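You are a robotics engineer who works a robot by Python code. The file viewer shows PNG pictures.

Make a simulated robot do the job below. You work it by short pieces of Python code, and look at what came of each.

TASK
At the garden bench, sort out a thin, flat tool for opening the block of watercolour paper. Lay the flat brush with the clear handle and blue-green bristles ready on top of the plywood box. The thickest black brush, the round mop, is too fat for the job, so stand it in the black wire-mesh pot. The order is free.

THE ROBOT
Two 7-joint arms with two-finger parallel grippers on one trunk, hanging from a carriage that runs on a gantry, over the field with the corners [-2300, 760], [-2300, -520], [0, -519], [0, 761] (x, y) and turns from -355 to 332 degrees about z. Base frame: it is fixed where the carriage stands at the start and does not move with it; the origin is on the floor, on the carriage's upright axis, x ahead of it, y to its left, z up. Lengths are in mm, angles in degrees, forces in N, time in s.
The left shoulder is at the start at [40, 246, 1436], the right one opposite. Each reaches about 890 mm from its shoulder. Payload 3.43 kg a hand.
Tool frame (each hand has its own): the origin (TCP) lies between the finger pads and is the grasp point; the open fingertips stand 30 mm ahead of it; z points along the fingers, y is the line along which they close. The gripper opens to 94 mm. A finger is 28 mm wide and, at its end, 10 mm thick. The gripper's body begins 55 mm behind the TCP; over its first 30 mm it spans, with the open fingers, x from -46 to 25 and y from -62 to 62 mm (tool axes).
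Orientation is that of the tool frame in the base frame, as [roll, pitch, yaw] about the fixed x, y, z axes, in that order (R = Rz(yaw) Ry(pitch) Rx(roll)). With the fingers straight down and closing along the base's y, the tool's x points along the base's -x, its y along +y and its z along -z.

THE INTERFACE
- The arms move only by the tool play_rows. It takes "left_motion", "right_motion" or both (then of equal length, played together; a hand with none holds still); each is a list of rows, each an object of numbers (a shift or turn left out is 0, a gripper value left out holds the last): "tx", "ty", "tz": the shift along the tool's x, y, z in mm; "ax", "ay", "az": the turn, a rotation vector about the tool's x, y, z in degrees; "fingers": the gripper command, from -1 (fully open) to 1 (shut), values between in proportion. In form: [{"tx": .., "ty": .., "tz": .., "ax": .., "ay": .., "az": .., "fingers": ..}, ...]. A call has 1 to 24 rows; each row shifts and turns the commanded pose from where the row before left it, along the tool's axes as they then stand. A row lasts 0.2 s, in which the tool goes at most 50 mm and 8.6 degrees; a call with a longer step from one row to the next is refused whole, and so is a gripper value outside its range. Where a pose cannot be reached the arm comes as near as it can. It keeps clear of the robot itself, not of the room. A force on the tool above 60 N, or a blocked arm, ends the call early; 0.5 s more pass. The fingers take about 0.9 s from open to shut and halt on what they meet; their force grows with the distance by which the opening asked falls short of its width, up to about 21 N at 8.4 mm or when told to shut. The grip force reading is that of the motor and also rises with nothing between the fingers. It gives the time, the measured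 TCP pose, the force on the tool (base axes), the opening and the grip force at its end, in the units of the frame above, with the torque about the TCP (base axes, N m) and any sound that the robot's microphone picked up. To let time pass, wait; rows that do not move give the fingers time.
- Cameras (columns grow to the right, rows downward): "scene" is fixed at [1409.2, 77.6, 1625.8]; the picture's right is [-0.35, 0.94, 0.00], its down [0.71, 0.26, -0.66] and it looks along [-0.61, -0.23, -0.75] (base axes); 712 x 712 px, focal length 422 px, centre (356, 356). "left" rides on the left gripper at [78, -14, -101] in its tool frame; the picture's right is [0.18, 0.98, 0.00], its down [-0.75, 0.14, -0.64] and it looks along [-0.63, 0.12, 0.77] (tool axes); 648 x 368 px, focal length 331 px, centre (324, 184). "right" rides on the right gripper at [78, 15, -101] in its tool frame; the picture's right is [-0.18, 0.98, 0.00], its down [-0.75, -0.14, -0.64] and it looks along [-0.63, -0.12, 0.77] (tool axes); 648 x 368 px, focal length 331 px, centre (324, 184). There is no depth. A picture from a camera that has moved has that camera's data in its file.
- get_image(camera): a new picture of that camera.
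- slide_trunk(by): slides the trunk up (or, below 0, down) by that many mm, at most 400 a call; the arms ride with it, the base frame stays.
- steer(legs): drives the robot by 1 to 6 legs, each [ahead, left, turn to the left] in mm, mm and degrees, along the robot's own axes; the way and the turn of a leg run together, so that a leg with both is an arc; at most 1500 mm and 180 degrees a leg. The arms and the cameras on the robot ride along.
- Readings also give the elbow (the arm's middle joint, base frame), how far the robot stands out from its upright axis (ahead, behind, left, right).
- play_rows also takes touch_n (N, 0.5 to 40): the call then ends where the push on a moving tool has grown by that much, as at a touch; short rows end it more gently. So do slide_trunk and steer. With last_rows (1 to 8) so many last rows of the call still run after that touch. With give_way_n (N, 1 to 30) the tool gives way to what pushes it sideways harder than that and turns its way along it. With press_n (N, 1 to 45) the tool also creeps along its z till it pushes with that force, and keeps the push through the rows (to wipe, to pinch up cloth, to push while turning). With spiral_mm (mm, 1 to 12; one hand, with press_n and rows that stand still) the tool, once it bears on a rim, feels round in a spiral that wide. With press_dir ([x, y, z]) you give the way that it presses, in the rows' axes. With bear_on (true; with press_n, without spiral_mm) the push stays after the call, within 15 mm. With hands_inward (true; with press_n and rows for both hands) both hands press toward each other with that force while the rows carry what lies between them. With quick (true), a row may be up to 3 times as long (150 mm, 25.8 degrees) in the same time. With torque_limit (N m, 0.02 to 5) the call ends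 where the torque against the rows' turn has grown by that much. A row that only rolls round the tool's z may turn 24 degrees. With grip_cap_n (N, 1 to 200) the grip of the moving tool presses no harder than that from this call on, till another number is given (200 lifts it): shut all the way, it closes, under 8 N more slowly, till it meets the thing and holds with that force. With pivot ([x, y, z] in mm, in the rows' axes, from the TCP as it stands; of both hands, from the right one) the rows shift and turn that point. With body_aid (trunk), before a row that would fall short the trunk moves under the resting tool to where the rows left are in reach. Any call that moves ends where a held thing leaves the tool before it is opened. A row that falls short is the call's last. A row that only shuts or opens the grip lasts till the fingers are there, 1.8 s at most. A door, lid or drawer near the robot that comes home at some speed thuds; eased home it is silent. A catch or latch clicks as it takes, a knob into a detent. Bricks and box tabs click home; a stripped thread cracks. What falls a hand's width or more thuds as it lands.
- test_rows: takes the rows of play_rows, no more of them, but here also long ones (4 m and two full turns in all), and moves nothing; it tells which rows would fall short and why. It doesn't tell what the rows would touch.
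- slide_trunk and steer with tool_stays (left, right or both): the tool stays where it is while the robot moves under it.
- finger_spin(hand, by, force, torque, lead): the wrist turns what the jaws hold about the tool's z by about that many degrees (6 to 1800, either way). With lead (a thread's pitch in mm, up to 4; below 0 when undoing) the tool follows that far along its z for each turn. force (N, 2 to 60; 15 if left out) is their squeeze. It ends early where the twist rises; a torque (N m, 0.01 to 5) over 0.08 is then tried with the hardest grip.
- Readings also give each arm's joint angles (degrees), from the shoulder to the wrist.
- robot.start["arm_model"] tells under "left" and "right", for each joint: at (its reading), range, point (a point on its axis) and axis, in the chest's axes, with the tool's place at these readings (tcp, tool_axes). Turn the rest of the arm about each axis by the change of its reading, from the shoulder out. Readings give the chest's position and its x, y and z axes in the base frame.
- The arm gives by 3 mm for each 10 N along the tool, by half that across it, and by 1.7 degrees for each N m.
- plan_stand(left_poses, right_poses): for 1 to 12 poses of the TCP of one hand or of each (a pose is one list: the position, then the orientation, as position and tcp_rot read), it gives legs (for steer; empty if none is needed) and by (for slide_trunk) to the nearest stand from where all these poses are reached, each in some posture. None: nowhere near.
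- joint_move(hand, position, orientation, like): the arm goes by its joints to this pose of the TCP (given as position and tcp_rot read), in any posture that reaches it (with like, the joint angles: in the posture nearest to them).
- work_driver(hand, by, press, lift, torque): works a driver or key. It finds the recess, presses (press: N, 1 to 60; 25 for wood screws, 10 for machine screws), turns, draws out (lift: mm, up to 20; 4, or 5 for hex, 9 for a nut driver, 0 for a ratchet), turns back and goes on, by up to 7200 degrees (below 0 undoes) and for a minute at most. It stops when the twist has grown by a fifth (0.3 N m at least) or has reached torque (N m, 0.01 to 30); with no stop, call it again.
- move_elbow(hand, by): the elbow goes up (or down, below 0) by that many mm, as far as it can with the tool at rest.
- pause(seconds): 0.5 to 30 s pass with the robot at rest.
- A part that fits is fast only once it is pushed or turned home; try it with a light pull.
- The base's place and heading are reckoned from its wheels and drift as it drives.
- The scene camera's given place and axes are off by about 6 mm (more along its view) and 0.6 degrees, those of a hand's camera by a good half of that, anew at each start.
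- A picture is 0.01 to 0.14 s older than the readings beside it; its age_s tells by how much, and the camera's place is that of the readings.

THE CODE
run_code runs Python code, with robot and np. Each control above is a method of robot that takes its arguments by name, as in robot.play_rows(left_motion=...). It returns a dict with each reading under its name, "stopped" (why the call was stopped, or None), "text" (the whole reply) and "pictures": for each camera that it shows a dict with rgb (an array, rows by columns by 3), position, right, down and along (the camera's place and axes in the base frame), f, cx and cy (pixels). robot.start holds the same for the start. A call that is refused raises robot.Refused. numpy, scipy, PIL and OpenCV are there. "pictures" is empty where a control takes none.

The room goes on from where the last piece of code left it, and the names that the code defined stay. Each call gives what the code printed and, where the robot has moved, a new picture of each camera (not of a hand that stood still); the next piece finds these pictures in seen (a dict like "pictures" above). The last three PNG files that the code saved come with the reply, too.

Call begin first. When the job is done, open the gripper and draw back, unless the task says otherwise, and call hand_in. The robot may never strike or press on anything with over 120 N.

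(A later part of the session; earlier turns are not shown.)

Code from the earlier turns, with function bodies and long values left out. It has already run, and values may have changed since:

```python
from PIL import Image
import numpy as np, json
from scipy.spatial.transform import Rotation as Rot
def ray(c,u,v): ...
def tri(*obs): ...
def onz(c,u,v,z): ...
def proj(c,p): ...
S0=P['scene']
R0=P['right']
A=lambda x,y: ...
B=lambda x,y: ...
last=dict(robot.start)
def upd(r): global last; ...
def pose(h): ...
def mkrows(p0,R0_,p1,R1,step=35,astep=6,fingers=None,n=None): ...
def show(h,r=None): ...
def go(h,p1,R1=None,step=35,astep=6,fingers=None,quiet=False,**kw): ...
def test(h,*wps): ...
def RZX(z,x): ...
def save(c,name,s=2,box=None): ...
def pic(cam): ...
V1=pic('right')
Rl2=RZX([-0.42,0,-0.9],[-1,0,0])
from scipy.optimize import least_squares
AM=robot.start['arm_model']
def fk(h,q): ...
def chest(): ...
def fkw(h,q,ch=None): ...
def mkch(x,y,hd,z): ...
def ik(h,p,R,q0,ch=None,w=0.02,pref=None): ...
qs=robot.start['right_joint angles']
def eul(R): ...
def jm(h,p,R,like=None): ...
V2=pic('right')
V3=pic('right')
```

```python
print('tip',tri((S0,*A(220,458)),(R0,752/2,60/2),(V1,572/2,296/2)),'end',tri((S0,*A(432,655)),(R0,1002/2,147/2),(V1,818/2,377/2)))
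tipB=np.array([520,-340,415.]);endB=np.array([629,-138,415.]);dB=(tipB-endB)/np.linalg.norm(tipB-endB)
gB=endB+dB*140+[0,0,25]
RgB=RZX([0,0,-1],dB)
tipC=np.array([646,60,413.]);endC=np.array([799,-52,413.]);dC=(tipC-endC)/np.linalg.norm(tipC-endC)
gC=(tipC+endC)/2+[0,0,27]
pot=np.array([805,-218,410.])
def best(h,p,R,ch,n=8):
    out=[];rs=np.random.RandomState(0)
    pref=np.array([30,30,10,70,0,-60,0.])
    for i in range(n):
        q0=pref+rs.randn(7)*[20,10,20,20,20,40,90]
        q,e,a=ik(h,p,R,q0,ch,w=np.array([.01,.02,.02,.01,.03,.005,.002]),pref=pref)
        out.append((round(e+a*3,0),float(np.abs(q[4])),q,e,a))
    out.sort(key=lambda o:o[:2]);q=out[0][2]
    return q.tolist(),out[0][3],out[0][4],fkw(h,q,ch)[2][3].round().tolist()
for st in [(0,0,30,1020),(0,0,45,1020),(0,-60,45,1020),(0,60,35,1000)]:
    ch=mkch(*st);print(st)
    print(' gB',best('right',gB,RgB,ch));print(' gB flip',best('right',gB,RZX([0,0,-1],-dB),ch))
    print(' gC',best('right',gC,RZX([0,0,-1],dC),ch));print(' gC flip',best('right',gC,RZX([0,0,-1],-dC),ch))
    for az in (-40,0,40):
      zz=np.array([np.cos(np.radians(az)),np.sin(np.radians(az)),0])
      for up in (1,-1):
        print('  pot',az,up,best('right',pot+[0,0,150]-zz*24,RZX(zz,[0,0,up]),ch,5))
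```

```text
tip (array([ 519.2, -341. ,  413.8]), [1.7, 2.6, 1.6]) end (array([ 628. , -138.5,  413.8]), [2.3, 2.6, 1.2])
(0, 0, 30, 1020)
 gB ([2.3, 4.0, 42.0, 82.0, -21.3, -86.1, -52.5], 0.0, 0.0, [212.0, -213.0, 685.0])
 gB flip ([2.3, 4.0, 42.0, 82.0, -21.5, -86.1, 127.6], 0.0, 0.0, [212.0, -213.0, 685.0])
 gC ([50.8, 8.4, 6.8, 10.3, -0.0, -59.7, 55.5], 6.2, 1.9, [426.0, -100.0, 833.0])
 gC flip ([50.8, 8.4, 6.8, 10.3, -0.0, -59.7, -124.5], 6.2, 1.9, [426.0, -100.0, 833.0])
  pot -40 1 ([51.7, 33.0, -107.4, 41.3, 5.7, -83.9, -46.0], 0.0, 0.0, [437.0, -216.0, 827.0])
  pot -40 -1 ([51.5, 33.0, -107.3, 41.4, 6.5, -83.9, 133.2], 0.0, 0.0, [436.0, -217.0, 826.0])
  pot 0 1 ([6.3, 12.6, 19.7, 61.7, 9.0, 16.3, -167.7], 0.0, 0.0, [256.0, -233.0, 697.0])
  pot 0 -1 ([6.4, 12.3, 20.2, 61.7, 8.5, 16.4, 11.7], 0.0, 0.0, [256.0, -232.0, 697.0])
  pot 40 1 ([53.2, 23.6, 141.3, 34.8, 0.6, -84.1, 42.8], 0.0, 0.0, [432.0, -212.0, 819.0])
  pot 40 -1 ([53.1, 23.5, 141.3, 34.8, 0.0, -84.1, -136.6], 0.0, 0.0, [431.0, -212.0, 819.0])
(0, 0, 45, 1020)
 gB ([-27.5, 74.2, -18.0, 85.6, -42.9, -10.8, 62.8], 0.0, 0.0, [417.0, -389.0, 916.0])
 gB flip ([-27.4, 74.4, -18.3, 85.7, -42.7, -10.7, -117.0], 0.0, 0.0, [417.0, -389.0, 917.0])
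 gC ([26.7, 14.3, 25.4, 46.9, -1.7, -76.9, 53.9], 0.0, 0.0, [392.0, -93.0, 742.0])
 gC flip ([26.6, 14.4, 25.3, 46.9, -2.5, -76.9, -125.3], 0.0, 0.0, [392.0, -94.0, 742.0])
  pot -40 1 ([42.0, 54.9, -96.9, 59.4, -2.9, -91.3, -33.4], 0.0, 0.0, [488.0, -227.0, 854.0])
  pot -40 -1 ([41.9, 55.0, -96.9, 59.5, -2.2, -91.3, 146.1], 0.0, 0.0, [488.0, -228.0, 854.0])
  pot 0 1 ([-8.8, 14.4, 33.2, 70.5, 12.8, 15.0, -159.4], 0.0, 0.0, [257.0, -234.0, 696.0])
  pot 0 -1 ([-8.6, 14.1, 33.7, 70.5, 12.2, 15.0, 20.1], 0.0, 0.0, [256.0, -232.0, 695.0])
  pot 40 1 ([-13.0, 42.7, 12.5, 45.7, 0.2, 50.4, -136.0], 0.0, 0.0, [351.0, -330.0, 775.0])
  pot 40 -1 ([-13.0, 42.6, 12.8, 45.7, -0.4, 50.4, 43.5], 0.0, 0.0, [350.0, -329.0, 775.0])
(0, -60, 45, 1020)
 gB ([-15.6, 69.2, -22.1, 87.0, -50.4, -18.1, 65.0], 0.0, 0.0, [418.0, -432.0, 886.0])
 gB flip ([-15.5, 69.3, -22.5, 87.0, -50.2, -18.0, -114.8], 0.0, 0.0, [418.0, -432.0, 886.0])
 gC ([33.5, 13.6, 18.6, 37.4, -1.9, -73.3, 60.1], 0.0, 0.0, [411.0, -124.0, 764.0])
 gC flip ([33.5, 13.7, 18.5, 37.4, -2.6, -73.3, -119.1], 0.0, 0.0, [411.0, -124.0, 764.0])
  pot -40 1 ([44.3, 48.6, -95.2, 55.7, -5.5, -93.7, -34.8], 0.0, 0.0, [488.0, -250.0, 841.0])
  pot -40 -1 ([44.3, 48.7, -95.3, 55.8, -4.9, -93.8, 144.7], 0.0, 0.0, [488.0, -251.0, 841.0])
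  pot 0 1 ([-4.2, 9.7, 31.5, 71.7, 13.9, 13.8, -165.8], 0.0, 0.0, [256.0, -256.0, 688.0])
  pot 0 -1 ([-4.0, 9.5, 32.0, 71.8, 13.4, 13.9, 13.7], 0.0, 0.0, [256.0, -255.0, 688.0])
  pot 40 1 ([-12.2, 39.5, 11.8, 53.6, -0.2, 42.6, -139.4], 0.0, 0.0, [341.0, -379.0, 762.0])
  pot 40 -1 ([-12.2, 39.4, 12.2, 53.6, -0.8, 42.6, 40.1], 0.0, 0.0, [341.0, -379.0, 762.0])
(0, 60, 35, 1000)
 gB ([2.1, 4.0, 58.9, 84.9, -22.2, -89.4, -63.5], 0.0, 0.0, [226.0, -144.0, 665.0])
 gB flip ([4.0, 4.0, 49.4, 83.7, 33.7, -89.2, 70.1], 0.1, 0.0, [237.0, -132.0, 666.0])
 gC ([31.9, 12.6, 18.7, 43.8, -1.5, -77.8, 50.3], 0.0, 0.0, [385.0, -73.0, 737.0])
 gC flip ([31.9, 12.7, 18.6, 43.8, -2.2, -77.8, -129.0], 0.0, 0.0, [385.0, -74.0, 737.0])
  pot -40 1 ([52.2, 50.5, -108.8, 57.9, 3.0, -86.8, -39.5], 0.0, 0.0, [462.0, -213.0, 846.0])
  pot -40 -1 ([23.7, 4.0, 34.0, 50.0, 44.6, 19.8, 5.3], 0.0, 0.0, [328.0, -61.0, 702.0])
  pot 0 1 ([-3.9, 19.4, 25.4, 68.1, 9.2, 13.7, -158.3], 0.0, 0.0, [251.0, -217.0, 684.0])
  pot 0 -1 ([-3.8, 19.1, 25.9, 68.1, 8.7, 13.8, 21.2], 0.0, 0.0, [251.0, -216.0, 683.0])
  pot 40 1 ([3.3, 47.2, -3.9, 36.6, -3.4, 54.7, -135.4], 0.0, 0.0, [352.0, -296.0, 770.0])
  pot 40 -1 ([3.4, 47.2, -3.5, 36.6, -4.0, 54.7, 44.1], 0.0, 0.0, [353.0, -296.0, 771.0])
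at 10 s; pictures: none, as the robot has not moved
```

```python
print('table corner',onz(S0,*B(712,755),595),onz(S0,*B(1000,280),595),onz(S0,*B(650,188),595))
save(S0,'a.png',5,(320,230,560,350))
def best(h,p,R,ch,q0=None):
    pref=np.array([20,25,20,60,0,-60,0.])
    out=[]
    for j7 in (-120,0,120):
        qq=pref.copy();qq[6]=j7
        q,e,a=ik(h,p,R,qq,ch,w=np.array([.005,.01,.01,.005,.05,.002,.001]),pref=pref)
        out.append((round(e+a*3,0),float(np.abs(q[4])),q,e,a))
    out.sort(key=lambda o:o[:2]);q=out[0][2]
    return q.tolist(),out[0][3],out[0][4],fkw(h,q,ch)[2][3].round().tolist()
def potpose(az,dn,up=1,L=160):
    c,s=np.cos(np.radians(az)),np.sin(np.radians(az));cd,sd=np.cos(np.radians(dn)),np.sin(np.radians(dn))
    zz=np.array([c*cd,s*cd,-sd]);xx=np.array([c*sd,s*sd,cd])
    return pot+[0,0,4]-np.array([c,s,0])*25+xx*L-zz*24,RZX(zz,xx*up)
for st in [(0,0,30,1100),(0,0,40,1120),(0,-60,40,1120),(0,-100,40,1120)]:
    ch=mkch(*st);print(st)
    print(' gB',best('right',gB,RgB,ch));print(' gB+150',best('right',gB+[0,0,150],RgB,ch))
    for az in (-15,0,20):
        p,R=potpose(az,22)
        print('  pot',az,best('right',p,R,ch),'\n     +130',best('right',p+[0,0,130],R,ch))
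```

```text
table corner [ 870.3 -461.1  595. ] [ 308.8 -479.   595. ] [ 302.3 -860.2  595. ]
(0, 0, 30, 1100)
 gB ([5.8, 4.8, 39.2, 65.0, -0.3, -72.5, -70.8], 0.0, 0.0, [232.0, -206.0, 768.0])
 gB+150 ([1.3, 4.0, 33.8, 94.1, 19.2, -97.9, -84.6], 0.0, 0.0, [207.0, -212.0, 764.0])
  pot -15 ([26.3, 4.0, 42.5, 44.8, 9.5, 2.4, 168.3], 0.0, 0.0, [327.0, -147.0, 809.0]) 
     +130 ([45.1, 61.7, -81.6, 75.9, 14.5, -53.9, -79.1], 0.0, 0.0, [418.0, -371.0, 971.0])
  pot 0 ([16.8, 16.2, 20.4, 47.3, 1.9, -1.4, -170.0], 0.0, 0.0, [315.0, -224.0, 800.0]) 
     +130 ([8.7, 17.5, 20.8, 77.6, 0.8, -25.1, -166.0], 0.0, 0.0, [281.0, -252.0, 788.0])
  pot 20 ([17.1, 35.5, -14.0, 40.8, -2.4, 12.0, -140.6], 0.0, 0.0, [350.0, -303.0, 841.0]) 
     +130 ([4.6, 51.5, -12.2, 73.6, -3.3, -7.5, -124.7], 0.0, 0.0, [330.0, -395.0, 887.0])
(0, 0, 40, 1120)
 gB ([2.4, 4.0, 54.4, 65.0, -1.1, -69.7, -75.1], 0.0, 0.0, [245.0, -180.0, 785.0])
 gB+150 ([-1.9, 4.0, 42.6, 92.8, 45.4, -95.9, -109.5], 0.1, 0.1, [227.0, -190.0, 783.0])
  pot -15 ([21.7, 5.6, 59.3, 49.4, 3.0, 2.5, 164.3], 0.0, 0.0, [333.0, -120.0, 815.0]) 
     +130 ([26.1, 71.8, -69.7, 79.6, 18.8, -54.5, -74.3], 0.0, 0.0, [442.0, -358.0, 1005.0])
  pot 0 ([7.4, 18.8, 31.0, 50.3, 1.0, 0.6, -166.7], 0.0, 0.0, [320.0, -215.0, 811.0]) 
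     +130 ([-3.5, 21.3, 29.8, 80.9, 0.9, -22.6, -158.2], 0.0, 0.0, [284.0, -263.0, 809.0])
  pot 20 ([3.3, 37.6, 0.9, 43.1, -1.2, 14.9, -140.0], 0.0, 0.0, [358.0, -292.0, 854.0]) 
     +130 ([-16.6, 49.5, 9.0, 76.4, -1.5, -4.6, -125.3], 0.0, 0.0, [332.0, -383.0, 904.0])
(0, -60, 40, 1120)
 gB ([0.0, 4.0, 43.8, 67.1, -8.3, -69.7, -57.7], 0.0, 0.0, [235.0, -243.0, 784.0])
 gB+150 ([-2.8, 4.0, 32.3, 94.4, 49.2, -96.4, -102.9], 0.1, 0.1, [222.0, -247.0, 782.0])
  pot -15 ([45.9, 47.2, -108.1, 48.5, 7.8, -52.4, -43.0], 0.0, 0.0, [469.0, -286.0, 938.0]) 
     +130 ([47.3, 67.7, -91.8, 79.6, 11.4, -61.2, -64.4], 0.0, 0.0, [471.0, -380.0, 1013.0])
  pot 0 ([16.5, 7.3, 48.2, 51.3, -4.7, -0.6, 170.0], 0.0, 0.0, [319.0, -200.0, 807.0]) 
     +130 ([3.4, 12.9, 30.0, 81.6, 5.0, -24.2, -170.0], 0.0, 0.0, [283.0, -263.0, 795.0])
  pot 20 ([5.5, 32.4, 3.0, 47.1, -1.2, 9.2, -146.0], 0.0, 0.0, [351.0, -325.0, 839.0]) 
     +130 ([-10.1, 44.5, 6.4, 78.8, -1.6, -10.9, -131.2], 0.0, 0.0, [334.0, -414.0, 879.0])
(0, -100, 40, 1120)
 gB ([0.0, 4.0, 37.4, 67.5, -9.1, -69.7, -50.6], 0.0, 0.0, [235.0, -280.0, 783.0])
 gB+150 ([-2.7, 4.0, 26.4, 94.9, 48.3, -96.4, -96.0], 0.1, 0.1, [222.0, -284.0, 782.0])
  pot -15 ([46.1, 43.5, -105.1, 46.5, 6.5, -53.8, -45.5], 0.0, 0.0, [468.0, -305.0, 929.0]) 
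     +130 ([51.2, 63.6, -94.0, 78.4, 7.7, -64.3, -62.1], 0.0, 0.0, [481.0, -396.0, 1006.0])
  pot 0 ([18.2, 5.2, 44.6, 50.6, -0.3, 0.3, 170.0], 0.0, 0.0, [319.0, -222.0, 808.0]) 
     +130 ([5.0, 12.8, 23.6, 80.9, 11.1, -24.9, -170.0], 0.0, 0.0, [289.0, -293.0, 796.0])
  pot 20 ([7.9, 28.5, 4.4, 48.0, -1.0, 6.3, -150.8], 0.0, 0.0, [349.0, -342.0, 831.0]) 
     +130 ([-5.5, 40.0, 5.4, 79.4, -1.6, -14.6, -136.3], 0.0, 0.0, [335.0, -427.0, 861.0])
at 10 s; pictures: a.png
```

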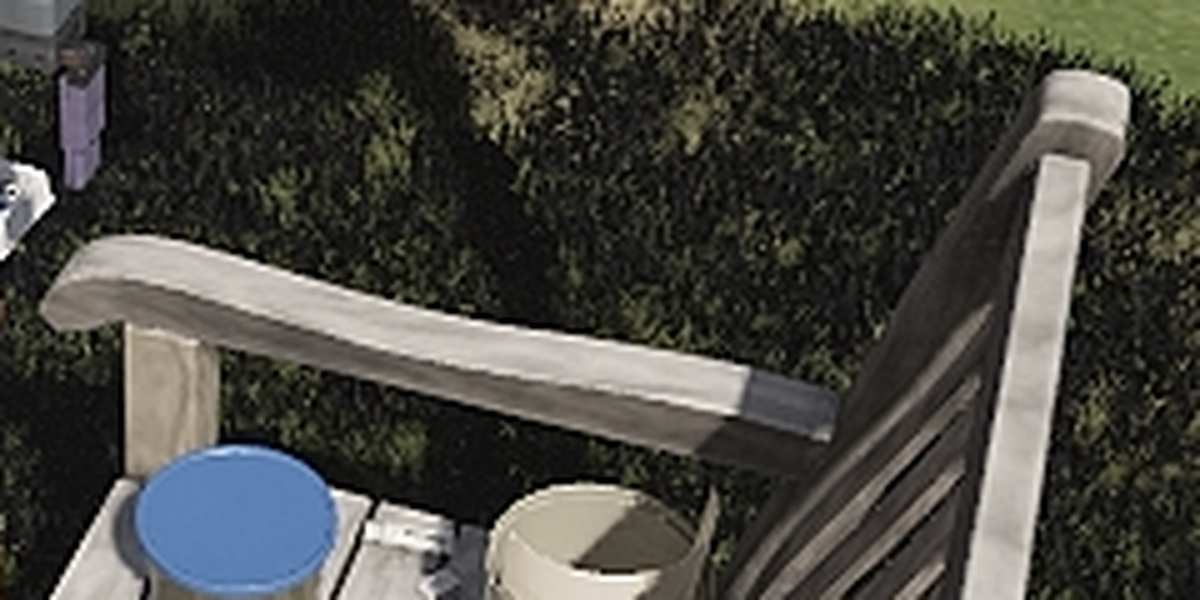

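```python
r=upd(robot.slide_trunk(by=110))
r=upd(robot.steer(legs=[[0,0,27]]));show('right');show('left');print(last['robot x, y, heading'],last['chest axes'])
```

```text
right pos [468.6, -435.3, 819.4] rot [179.9, -25.2, -152.8] F [0.2, -0.6, 0.0] gap 94.0 grip 0.1 
  j [-5.7, 16.3, 40.2, 81.6, -2.6, -106.8, -40.6] elbow [194.2, -308.4, 1035.3] chest [-0.2, -0.5, 1356.4] stopped None
left pos [256.0, 634.4, 863.5] rot [180.0, 0.1, -153.0] F [-0.2, -0.3, -0.2] gap 93.9 grip 0.0 
  j [20.1, 8.3, 21.2, 73.2, 2.4, -94.9, -25.0] elbow [24.4, 354.8, 1052.4] chest [-0.2, -0.5, 1356.4] stopped None
[0.5, -0.2, 27.1] [[0.8912, 0.4536, 0.0], [-0.4536, 0.8912, -0.0002], [-0.0001, 0.0002, 1.0]]
at 14 s; pictures: scene, right, left
```

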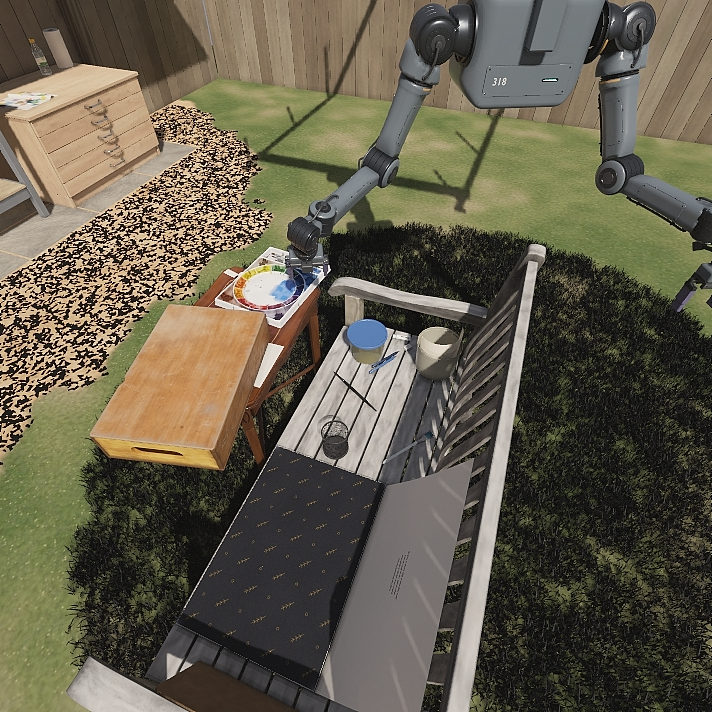

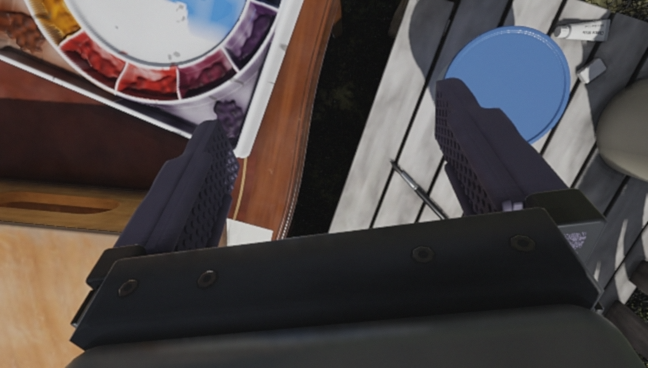

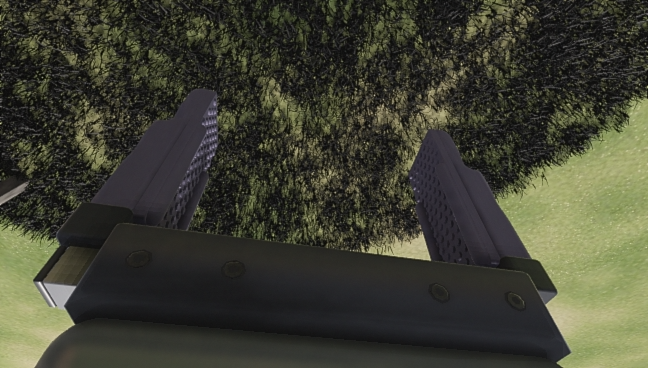

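```python
Rd=RZX([0,0,-1],[-1,0,0])
print(best('right',np.array([640,-230,850.]),Rd,chest()))
test('right',([640,-230,850],Rd))
```

```text
([15.2, 8.7, 29.1, 77.2, 0.1, -94.6, -3.3], 0.0, 0.0, [278.0, -209.0, 1043.0])
every row is in reach
at 14 s; pictures: scene
```

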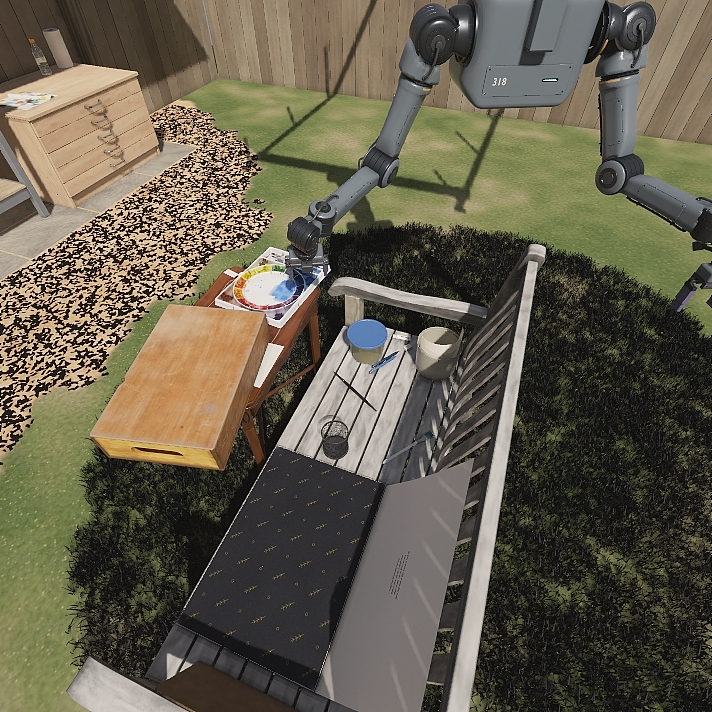

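```python
Rt=RZX([0.2,0,-1],[-1,0,0])
r=go('right',[690,-220,900],Rt)
if not r['stopped']:
    r=upd(robot.slide_trunk(by=-270));show('right');show('left')
    V4=pic('right');save(V4,'a.png')
```

```text
right pos [691.1, -218.2, 898.7] rot [-179.8, 11.4, -179.7] F [-0.6, -0.4, -0.5] gap 94.0 grip 0.0 
  j [18.8, 8.9, 24.4, 79.8, 19.3, -89.2, -18.4] elbow [296.7, -196.1, 1051.6] chest [-0.3, -0.4, 1356.4] stopped None
right pos [691.0, -217.4, 629.2] rot [-179.8, 11.4, -179.6] F [0.5, 0.5, 0.0] gap 94.0 grip 0.1 
  j [18.9, 8.8, 24.3, 79.6, 20.7, -89.0, -19.8] elbow [297.5, -197.2, 782.9] chest [-1.0, -0.1, 1088.8] stopped None
left pos [254.9, 633.9, 593.5] rot [180.0, 0.1, -153.0] F [-0.7, 0.3, -0.4] gap 93.9 grip 0.1 
  j [20.1, 8.3, 20.9, 72.9, 3.4, -94.6, -25.9] elbow [23.2, 355.5, 786.6] chest [-1.0, -0.1, 1088.8] stopped None
at 20 s; pictures: scene, right, left, a.png
```

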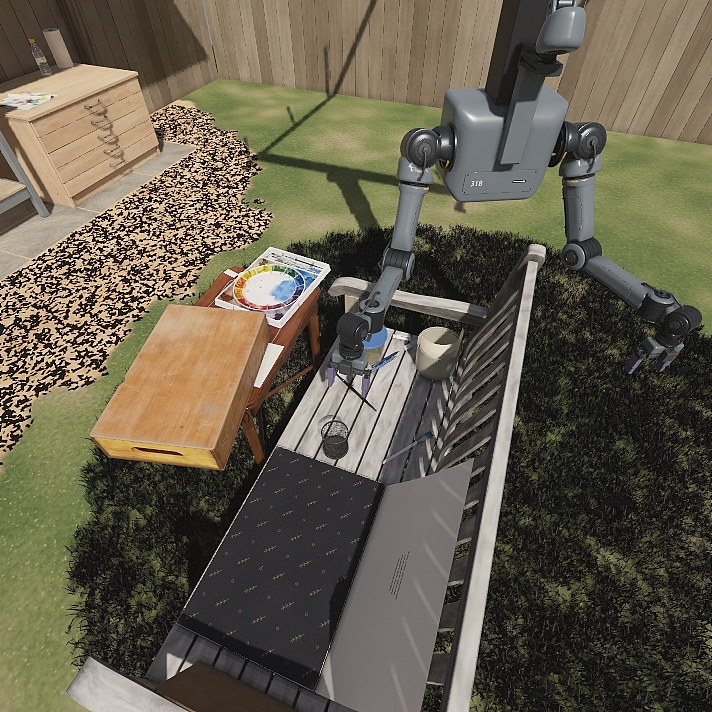

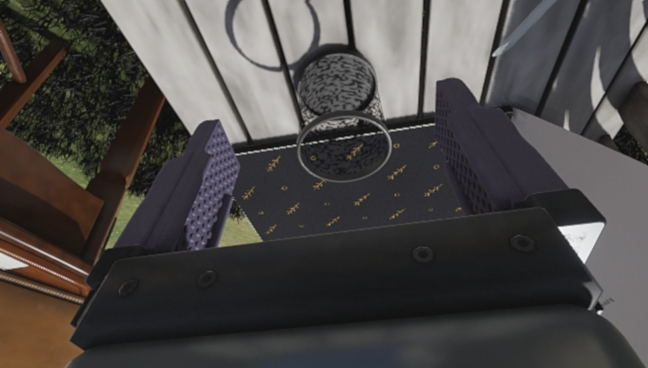

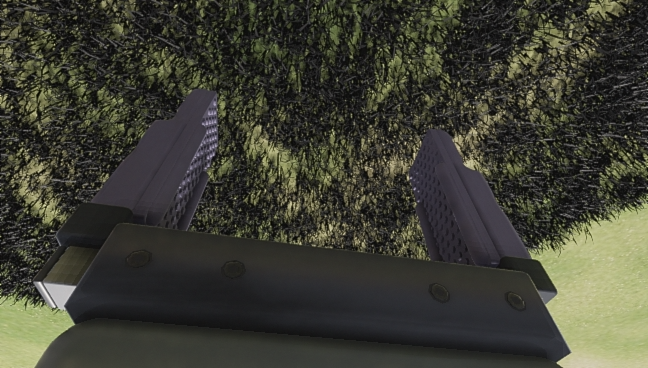

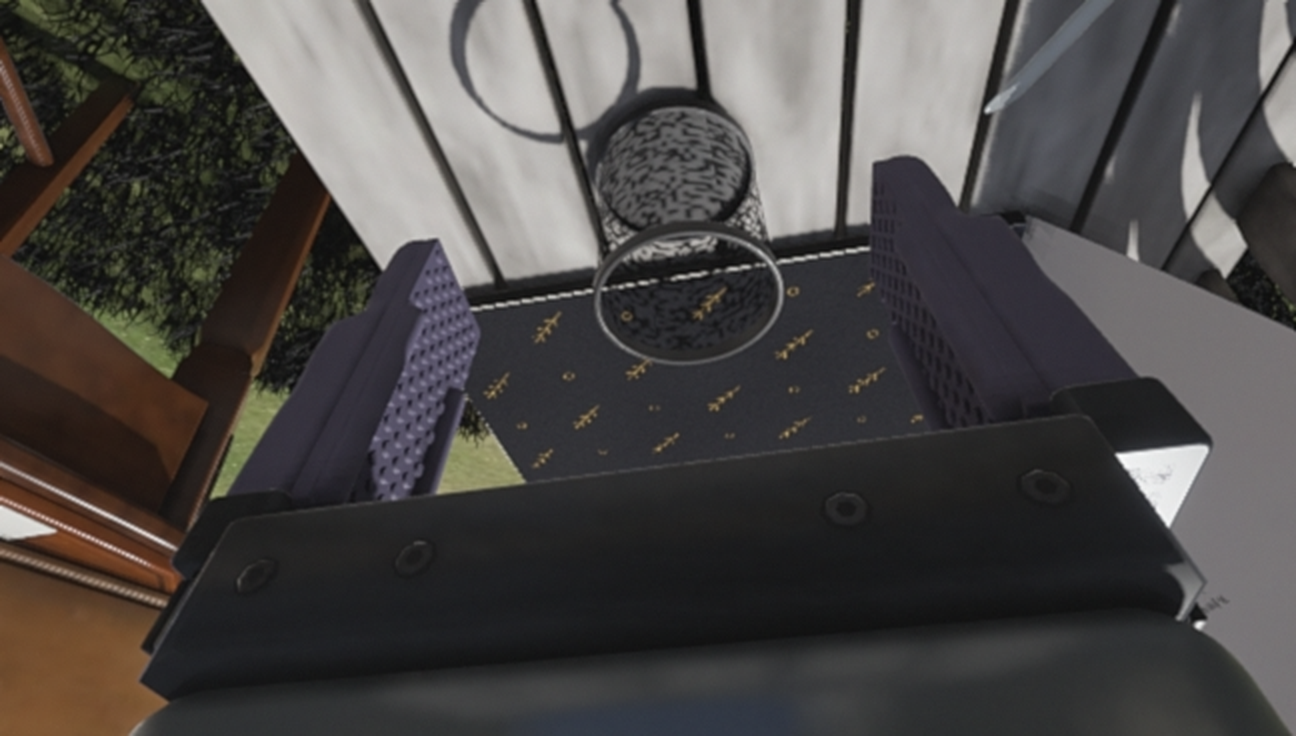

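```python
rim=[(596,303),(783,292),(690,363),(690,226),(620,255),(762,250),(625,343),(760,336)]
def fitc(c,pts,z):
    Pp=np.array([onz(c,u/2,v/2,z)[:2] for u,v in pts])
    s=least_squares(lambda a:np.linalg.norm(Pp-a[:2],axis=1)-a[2],[*Pp.mean(0),40]);return s.x.round(1),np.abs(s.fun).max().round(1)
for z in (495,500,505,510,515): print(z,fitc(V4,rim,z))
base=[(596,178),(752,168),(675,104),(675,233)]
for z in (408,412): print('base',z,fitc(V4,base,z))
print('rim c',tri((S0,*A(224,755)),(V4,689.5/2,292/2)),'base c',tri((S0,*A(228,838)),(V4,674/2,167/2)))
print('clear end',tri((S0,*A(470,915)),(V4,988/2,110/2),(R0,1068/2,292/2)))
gB=endB+dB*150
test('right',([gB[0],gB[1],590],RgB),([gB[0],gB[1],440],RgB))
print(best('right',np.array([gB[0],gB[1],590]),RgB,chest()),best('right',np.array([gB[0],gB[1],440]),RgB,chest()))
```

```text
495 (array([ 818. , -216.1,   43.8]), np.float64(1.8))
500 (array([ 812.9, -215.9,   42.8]), np.float64(1.7))
505 (array([ 807.8, -215.6,   41.8]), np.float64(1.7))
510 (array([ 802.6, -215.3,   40.8]), np.float64(1.7))
515 (array([ 797.5, -215. ,   39.7]), np.float64(1.6))
base 408 (array([ 808. , -217.3,   41.3]), np.float64(0.8))
base 412 (array([ 805.2, -217.1,   40.7]), np.float64(0.8))
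rim c (array([ 801.7, -217.1,  505.4]), [2.0, 2.0]) base c (array([ 804.3, -217.9,  407.5]), [1.4, 1.4])
clear end (array([799.7, -53.4, 409.6]), [3.8, 3.5, 7.3])
every row is in reach
([2.5, 4.0, 32.5, 94.8, 12.4, -99.3, -79.6], 0.0, 0.0, [201.0, -219.0, 753.0]) ([6.3, 4.8, 36.2, 66.4, -0.3, -74.4, -70.8], 0.0, 0.0, [223.0, -215.0, 758.0])
at 20 s; pictures: scene
```

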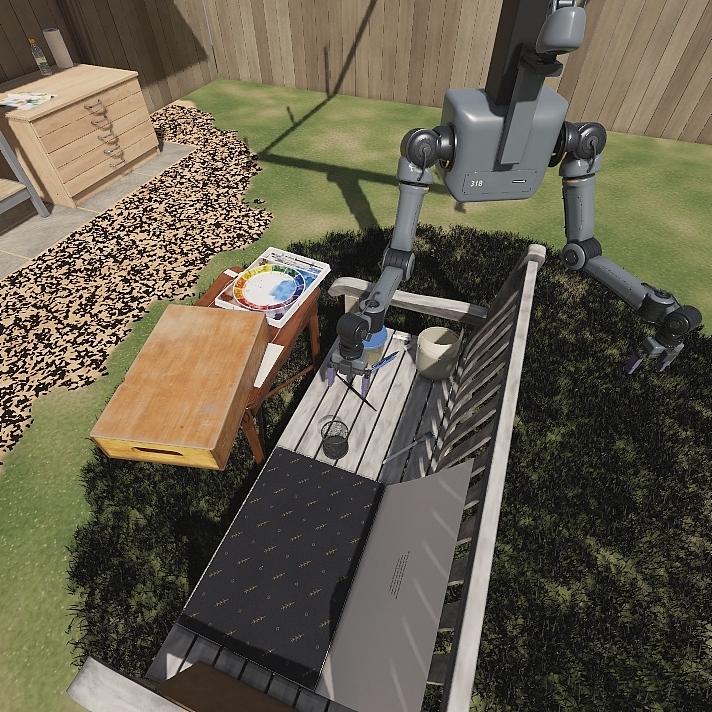

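```python
pot=np.array([805,-216.5,409.])
r=go('right',[630,-250,600],RZX([0,0,-1],[-0.8,-0.6,0]),step=25,astep=5,fingers=0.0)
if not r['stopped']:
    r=go('right',[gB[0],gB[1],540],RgB,step=20,astep=4)
V5=pic('right');save(V5,'a.png')
```

```text
right pos [628.8, -249.7, 601.3] rot [179.9, -0.2, -143.4] F [-0.5, -0.2, -0.1] gap 47.0 grip 0.0 
  j [13.5, 8.6, 31.1, 82.2, 2.3, -98.3, -44.1] elbow [269.9, -215.3, 770.0] chest [-1.1, -0.2, 1088.7] stopped None
right pos [558.3, -270.3, 538.3] rot [179.9, 0.1, -118.4] F [0.1, -0.3, -0.9] gap 47.0 grip 0.0 
  j [3.5, 2.4, 38.8, 86.8, -10.9, -91.1, -62.6] elbow [204.0, -210.9, 751.0] chest [-1.4, -0.2, 1088.7] stopped None
at 24 s; pictures: scene, right, a.png
```

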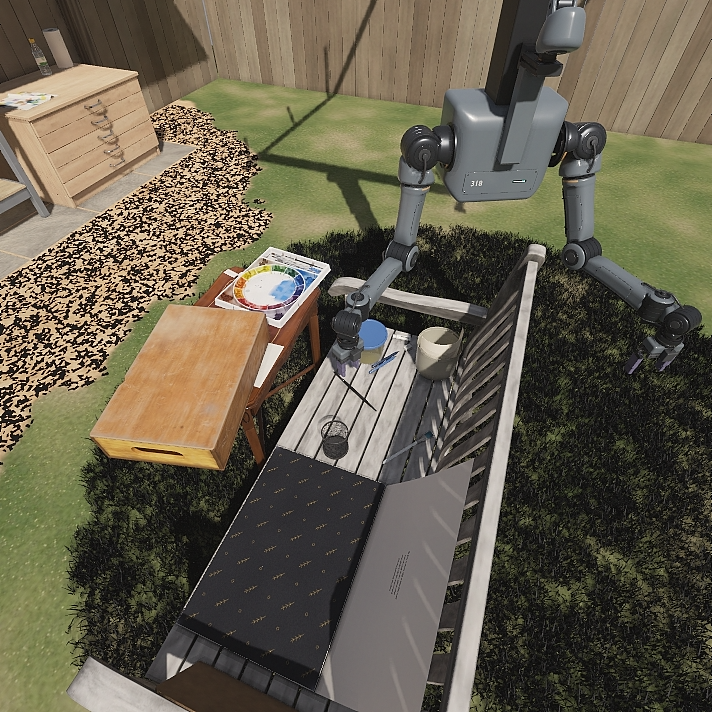

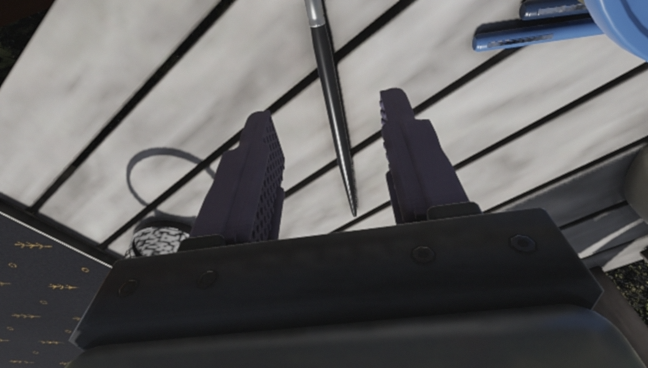

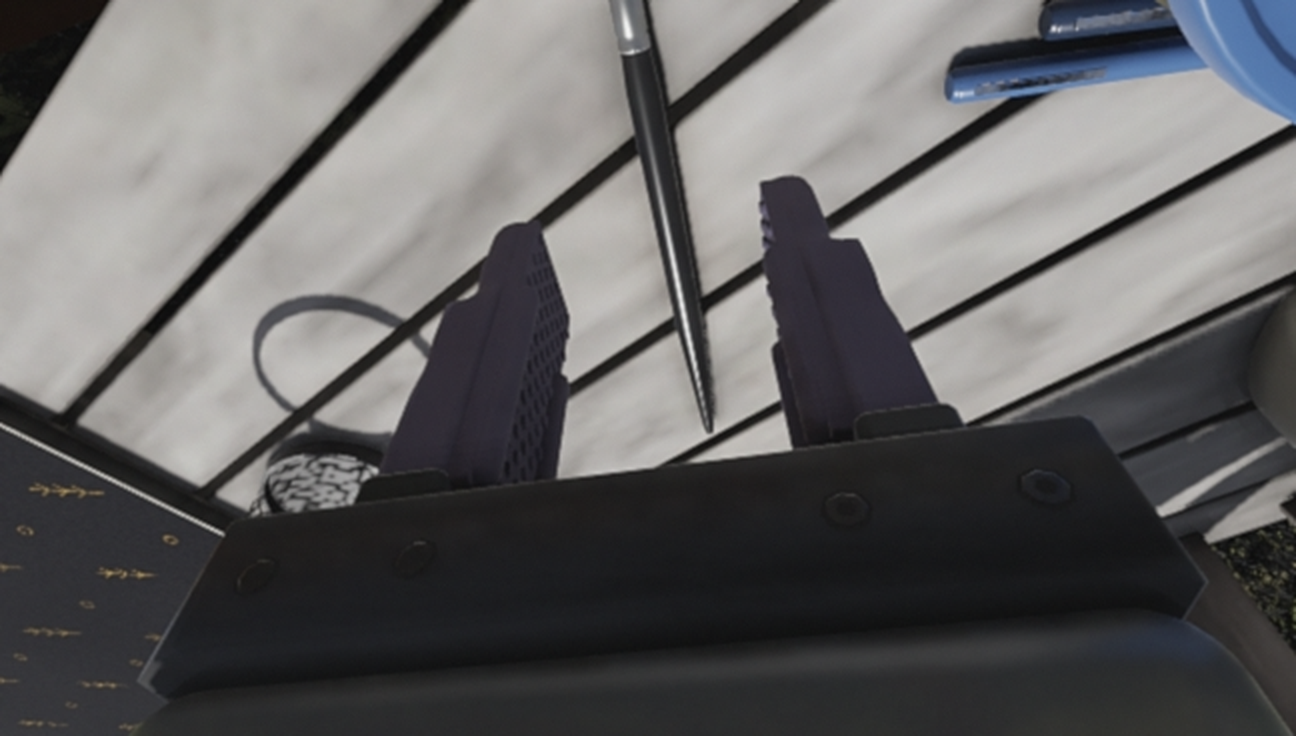

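```python
e=onz(V5,710/2,432/2,414);f=onz(V5,634/2,50/2,414)
print(e,f,np.linalg.norm(f-e),onz(V5,626/2,80/2,414)-onz(V5,657/2,76/2,414))
print(tri((V5,710/2,432/2),(V1,818/2,377/2),(R0,1002/2,147/2)),tri((V5,634/2,50/2),(V1,638/2,318/2),(R0,822/2,85/2)))
dB=(f-e)/np.linalg.norm(f-e);print(dB)
g=f-dB*18;print(g,np.linalg.norm(g-e))
RgB=RZX([0,0,-1],dB)
r=go('right',[g[0],g[1],468],RgB,step=15,fingers=0.2)
V6=pic('right');save(V6,'a.png')
```

```text
[ 628.3 -135.9  414. ] [ 546.6 -290.4  414. ] 174.77167962802207 [ 8.6 -5.3  0. ]
(array([ 625.5, -139.2,  418.6]), [0.7, 0.8, 1.2]) (array([ 546.3, -288.4,  417.9]), [2.8, 0.3, 2.6])
[-0.46746704 -0.8840105   0.        ]
[ 555.01440675 -274.48781099  414.        ] 156.77167962802204
right pos [554.2, -275.0, 467.3] rot [-179.9, 0.4, -117.9] F [-0.2, -0.1, 0.0] gap 38.0 grip 0.1 
  j [3.5, 4.8, 37.5, 73.9, -10.6, -79.2, -62.4] elbow [207.5, -224.2, 754.1] chest [-1.1, -0.2, 1088.7] stopped None
at 25 s; pictures: scene, right, a.png
```

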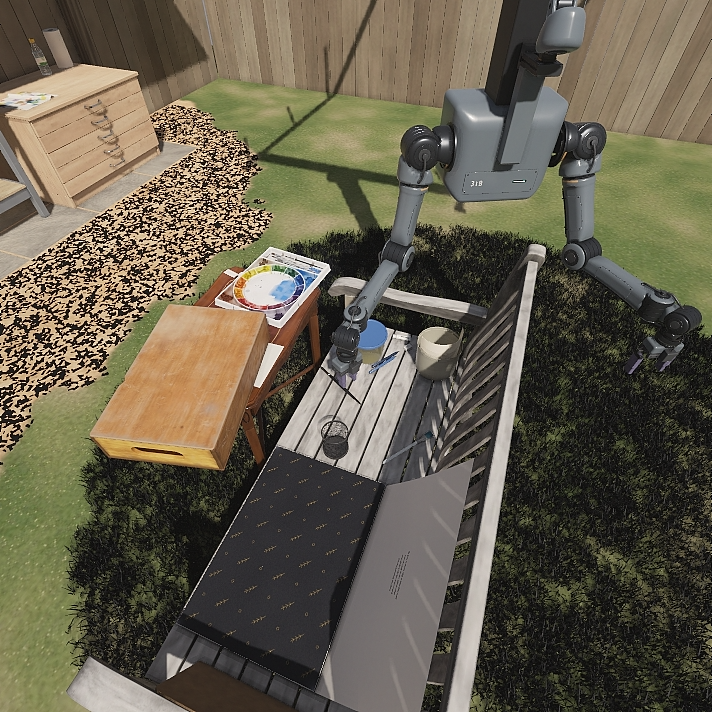

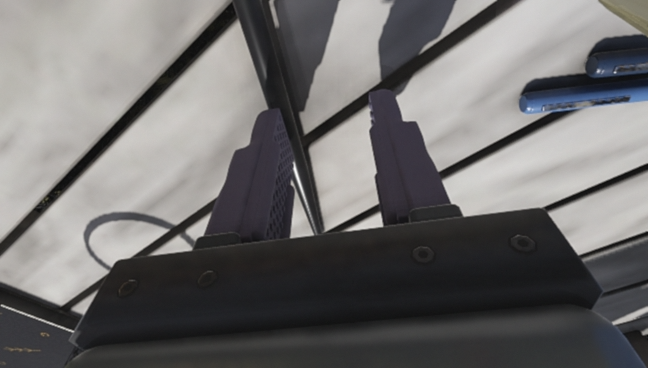

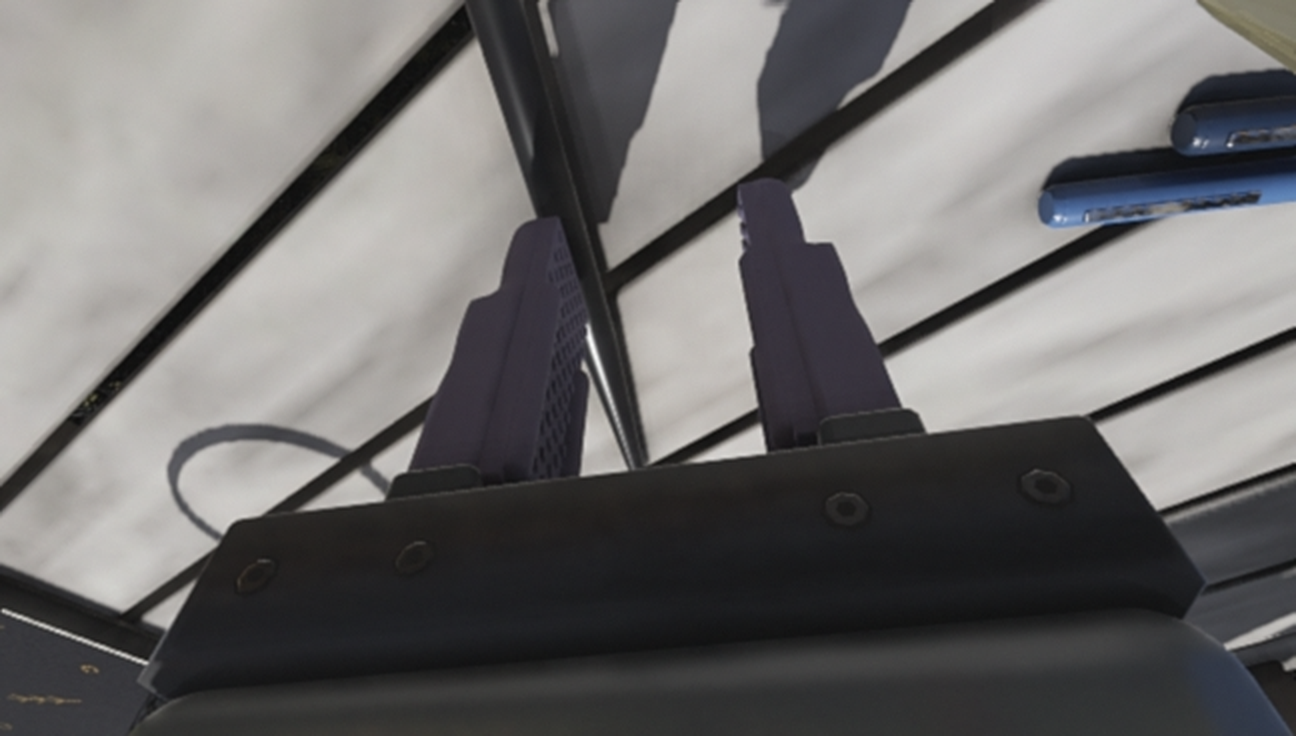

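```python
S1=pic('scene')
a=Image.fromarray(S0['rgb']).crop((300,330,420,470)).resize((720,840),Image.LANCZOS)
b=Image.fromarray(S1['rgb']).crop((300,330,420,470)).resize((720,840),Image.LANCZOS)
w=Image.new('RGB',(1440,840));w.paste(a,(0,0));w.paste(b,(720,0));w.save('a.png')
print(onz(V6,500/2,5/2,414),onz(V6,565/2,215/2,414),onz(V6,635/2,462/2,414))
print('pen',onz(V5,948/2,84/2,414),onz(V6,1040/2,207/2,414),tri((V5,948/2,84/2),(V6,1040/2,207/2)))
r=upd(robot.pause(seconds=2));show('right')
V7=pic('right');save(V7,'b.png')
```

```text
[ 548.7 -331.3  414. ] [ 571.3 -287.5  414. ] [ 617.2 -203.   414. ]
pen [ 474.1 -218.   414. ] [ 475.1 -213.7  414. ] (array([ 477.1, -225.5,  428.8]), [0.8, 0.8])
right pos [554.3, -274.7, 467.5] rot [-179.9, 0.4, -117.9] F [0.2, 0.3, 0.8] gap 38.0 grip 0.0 
  j [3.5, 4.8, 37.5, 73.9, -10.6, -79.2, -62.4] elbow [207.5, -224.2, 754.1] chest [-1.1, -0.2, 1088.7] stopped None
at 27 s; pictures: scene, a.png, b.png
```

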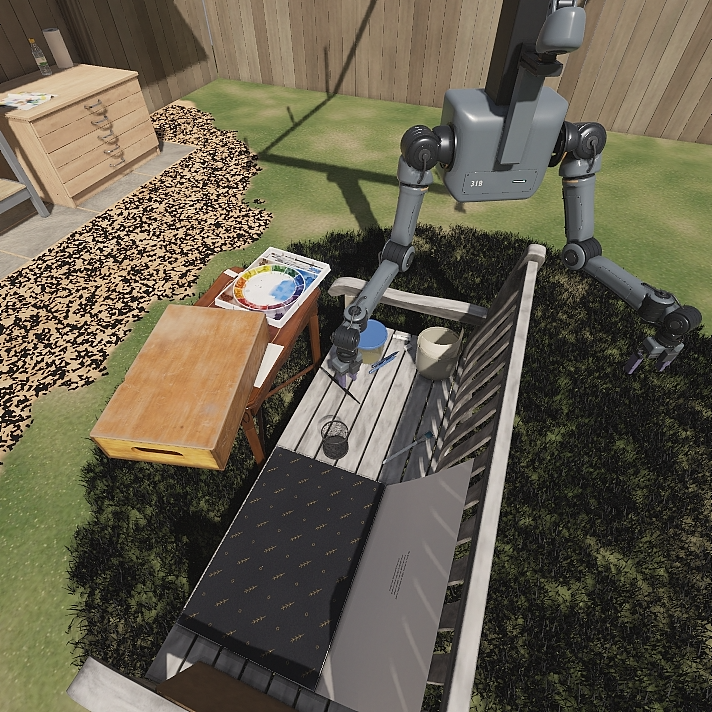

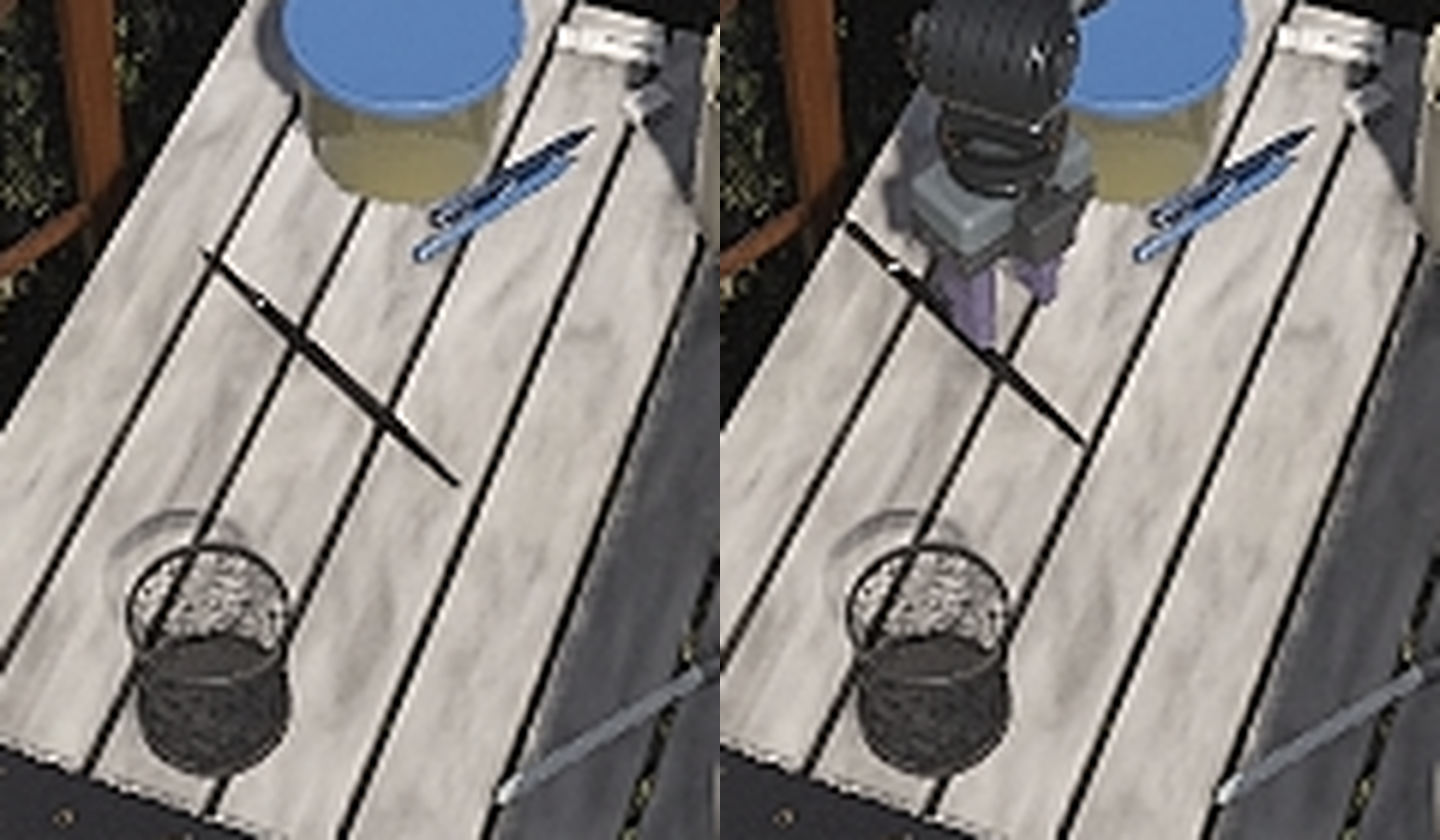

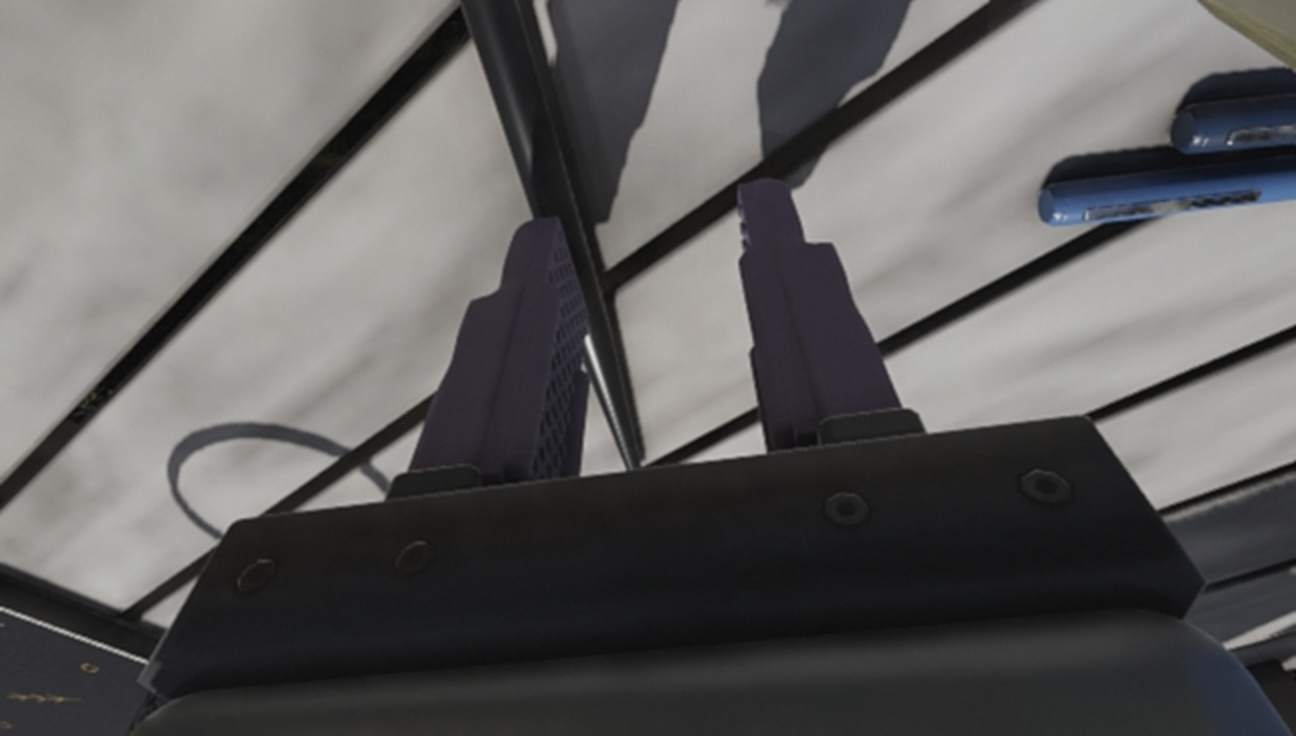

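```python
print('table edge R0',[onz(R0,u/2,v/2,595).tolist() for u,v in [(520,5),(560,130),(600,225),(635,330),(667,460)]])
print('table edge V1',[onz(V1,u/2,v/2,595).tolist() for u,v in [(205,45),(245,130),(300,255),(330,325)]])
r=go('right',[560,-300,570],RgB,step=15)
V8=pic('right');save(V8,'a.png')
S1=pic('scene');save(S1,'b.png',6,(290,290,420,430))
```

```text
table edge R0 [[419.1, -467.5, 595.0], [483.5, -464.7, 595.0], [545.0, -456.3, 595.0], [628.3, -451.0, 595.0], [764.2, -451.5, 595.0]]
table edge V1 [[309.2, -467.1, 595.0], [353.6, -462.4, 595.0], [425.7, -456.9, 595.0], [470.3, -454.0, 595.0]]
right pos [560.3, -300.0, 570.1] rot [-179.8, -0.2, -118.0] F [-0.2, 0.2, 0.3] gap 38.0 grip 0.1 
  j [4.8, 3.0, 43.7, 90.3, -14.3, -95.8, -64.6] elbow [211.9, -214.2, 753.3] chest [-1.0, -0.3, 1088.7] stopped None
at 29 s; pictures: scene, right, a.png, b.png
```

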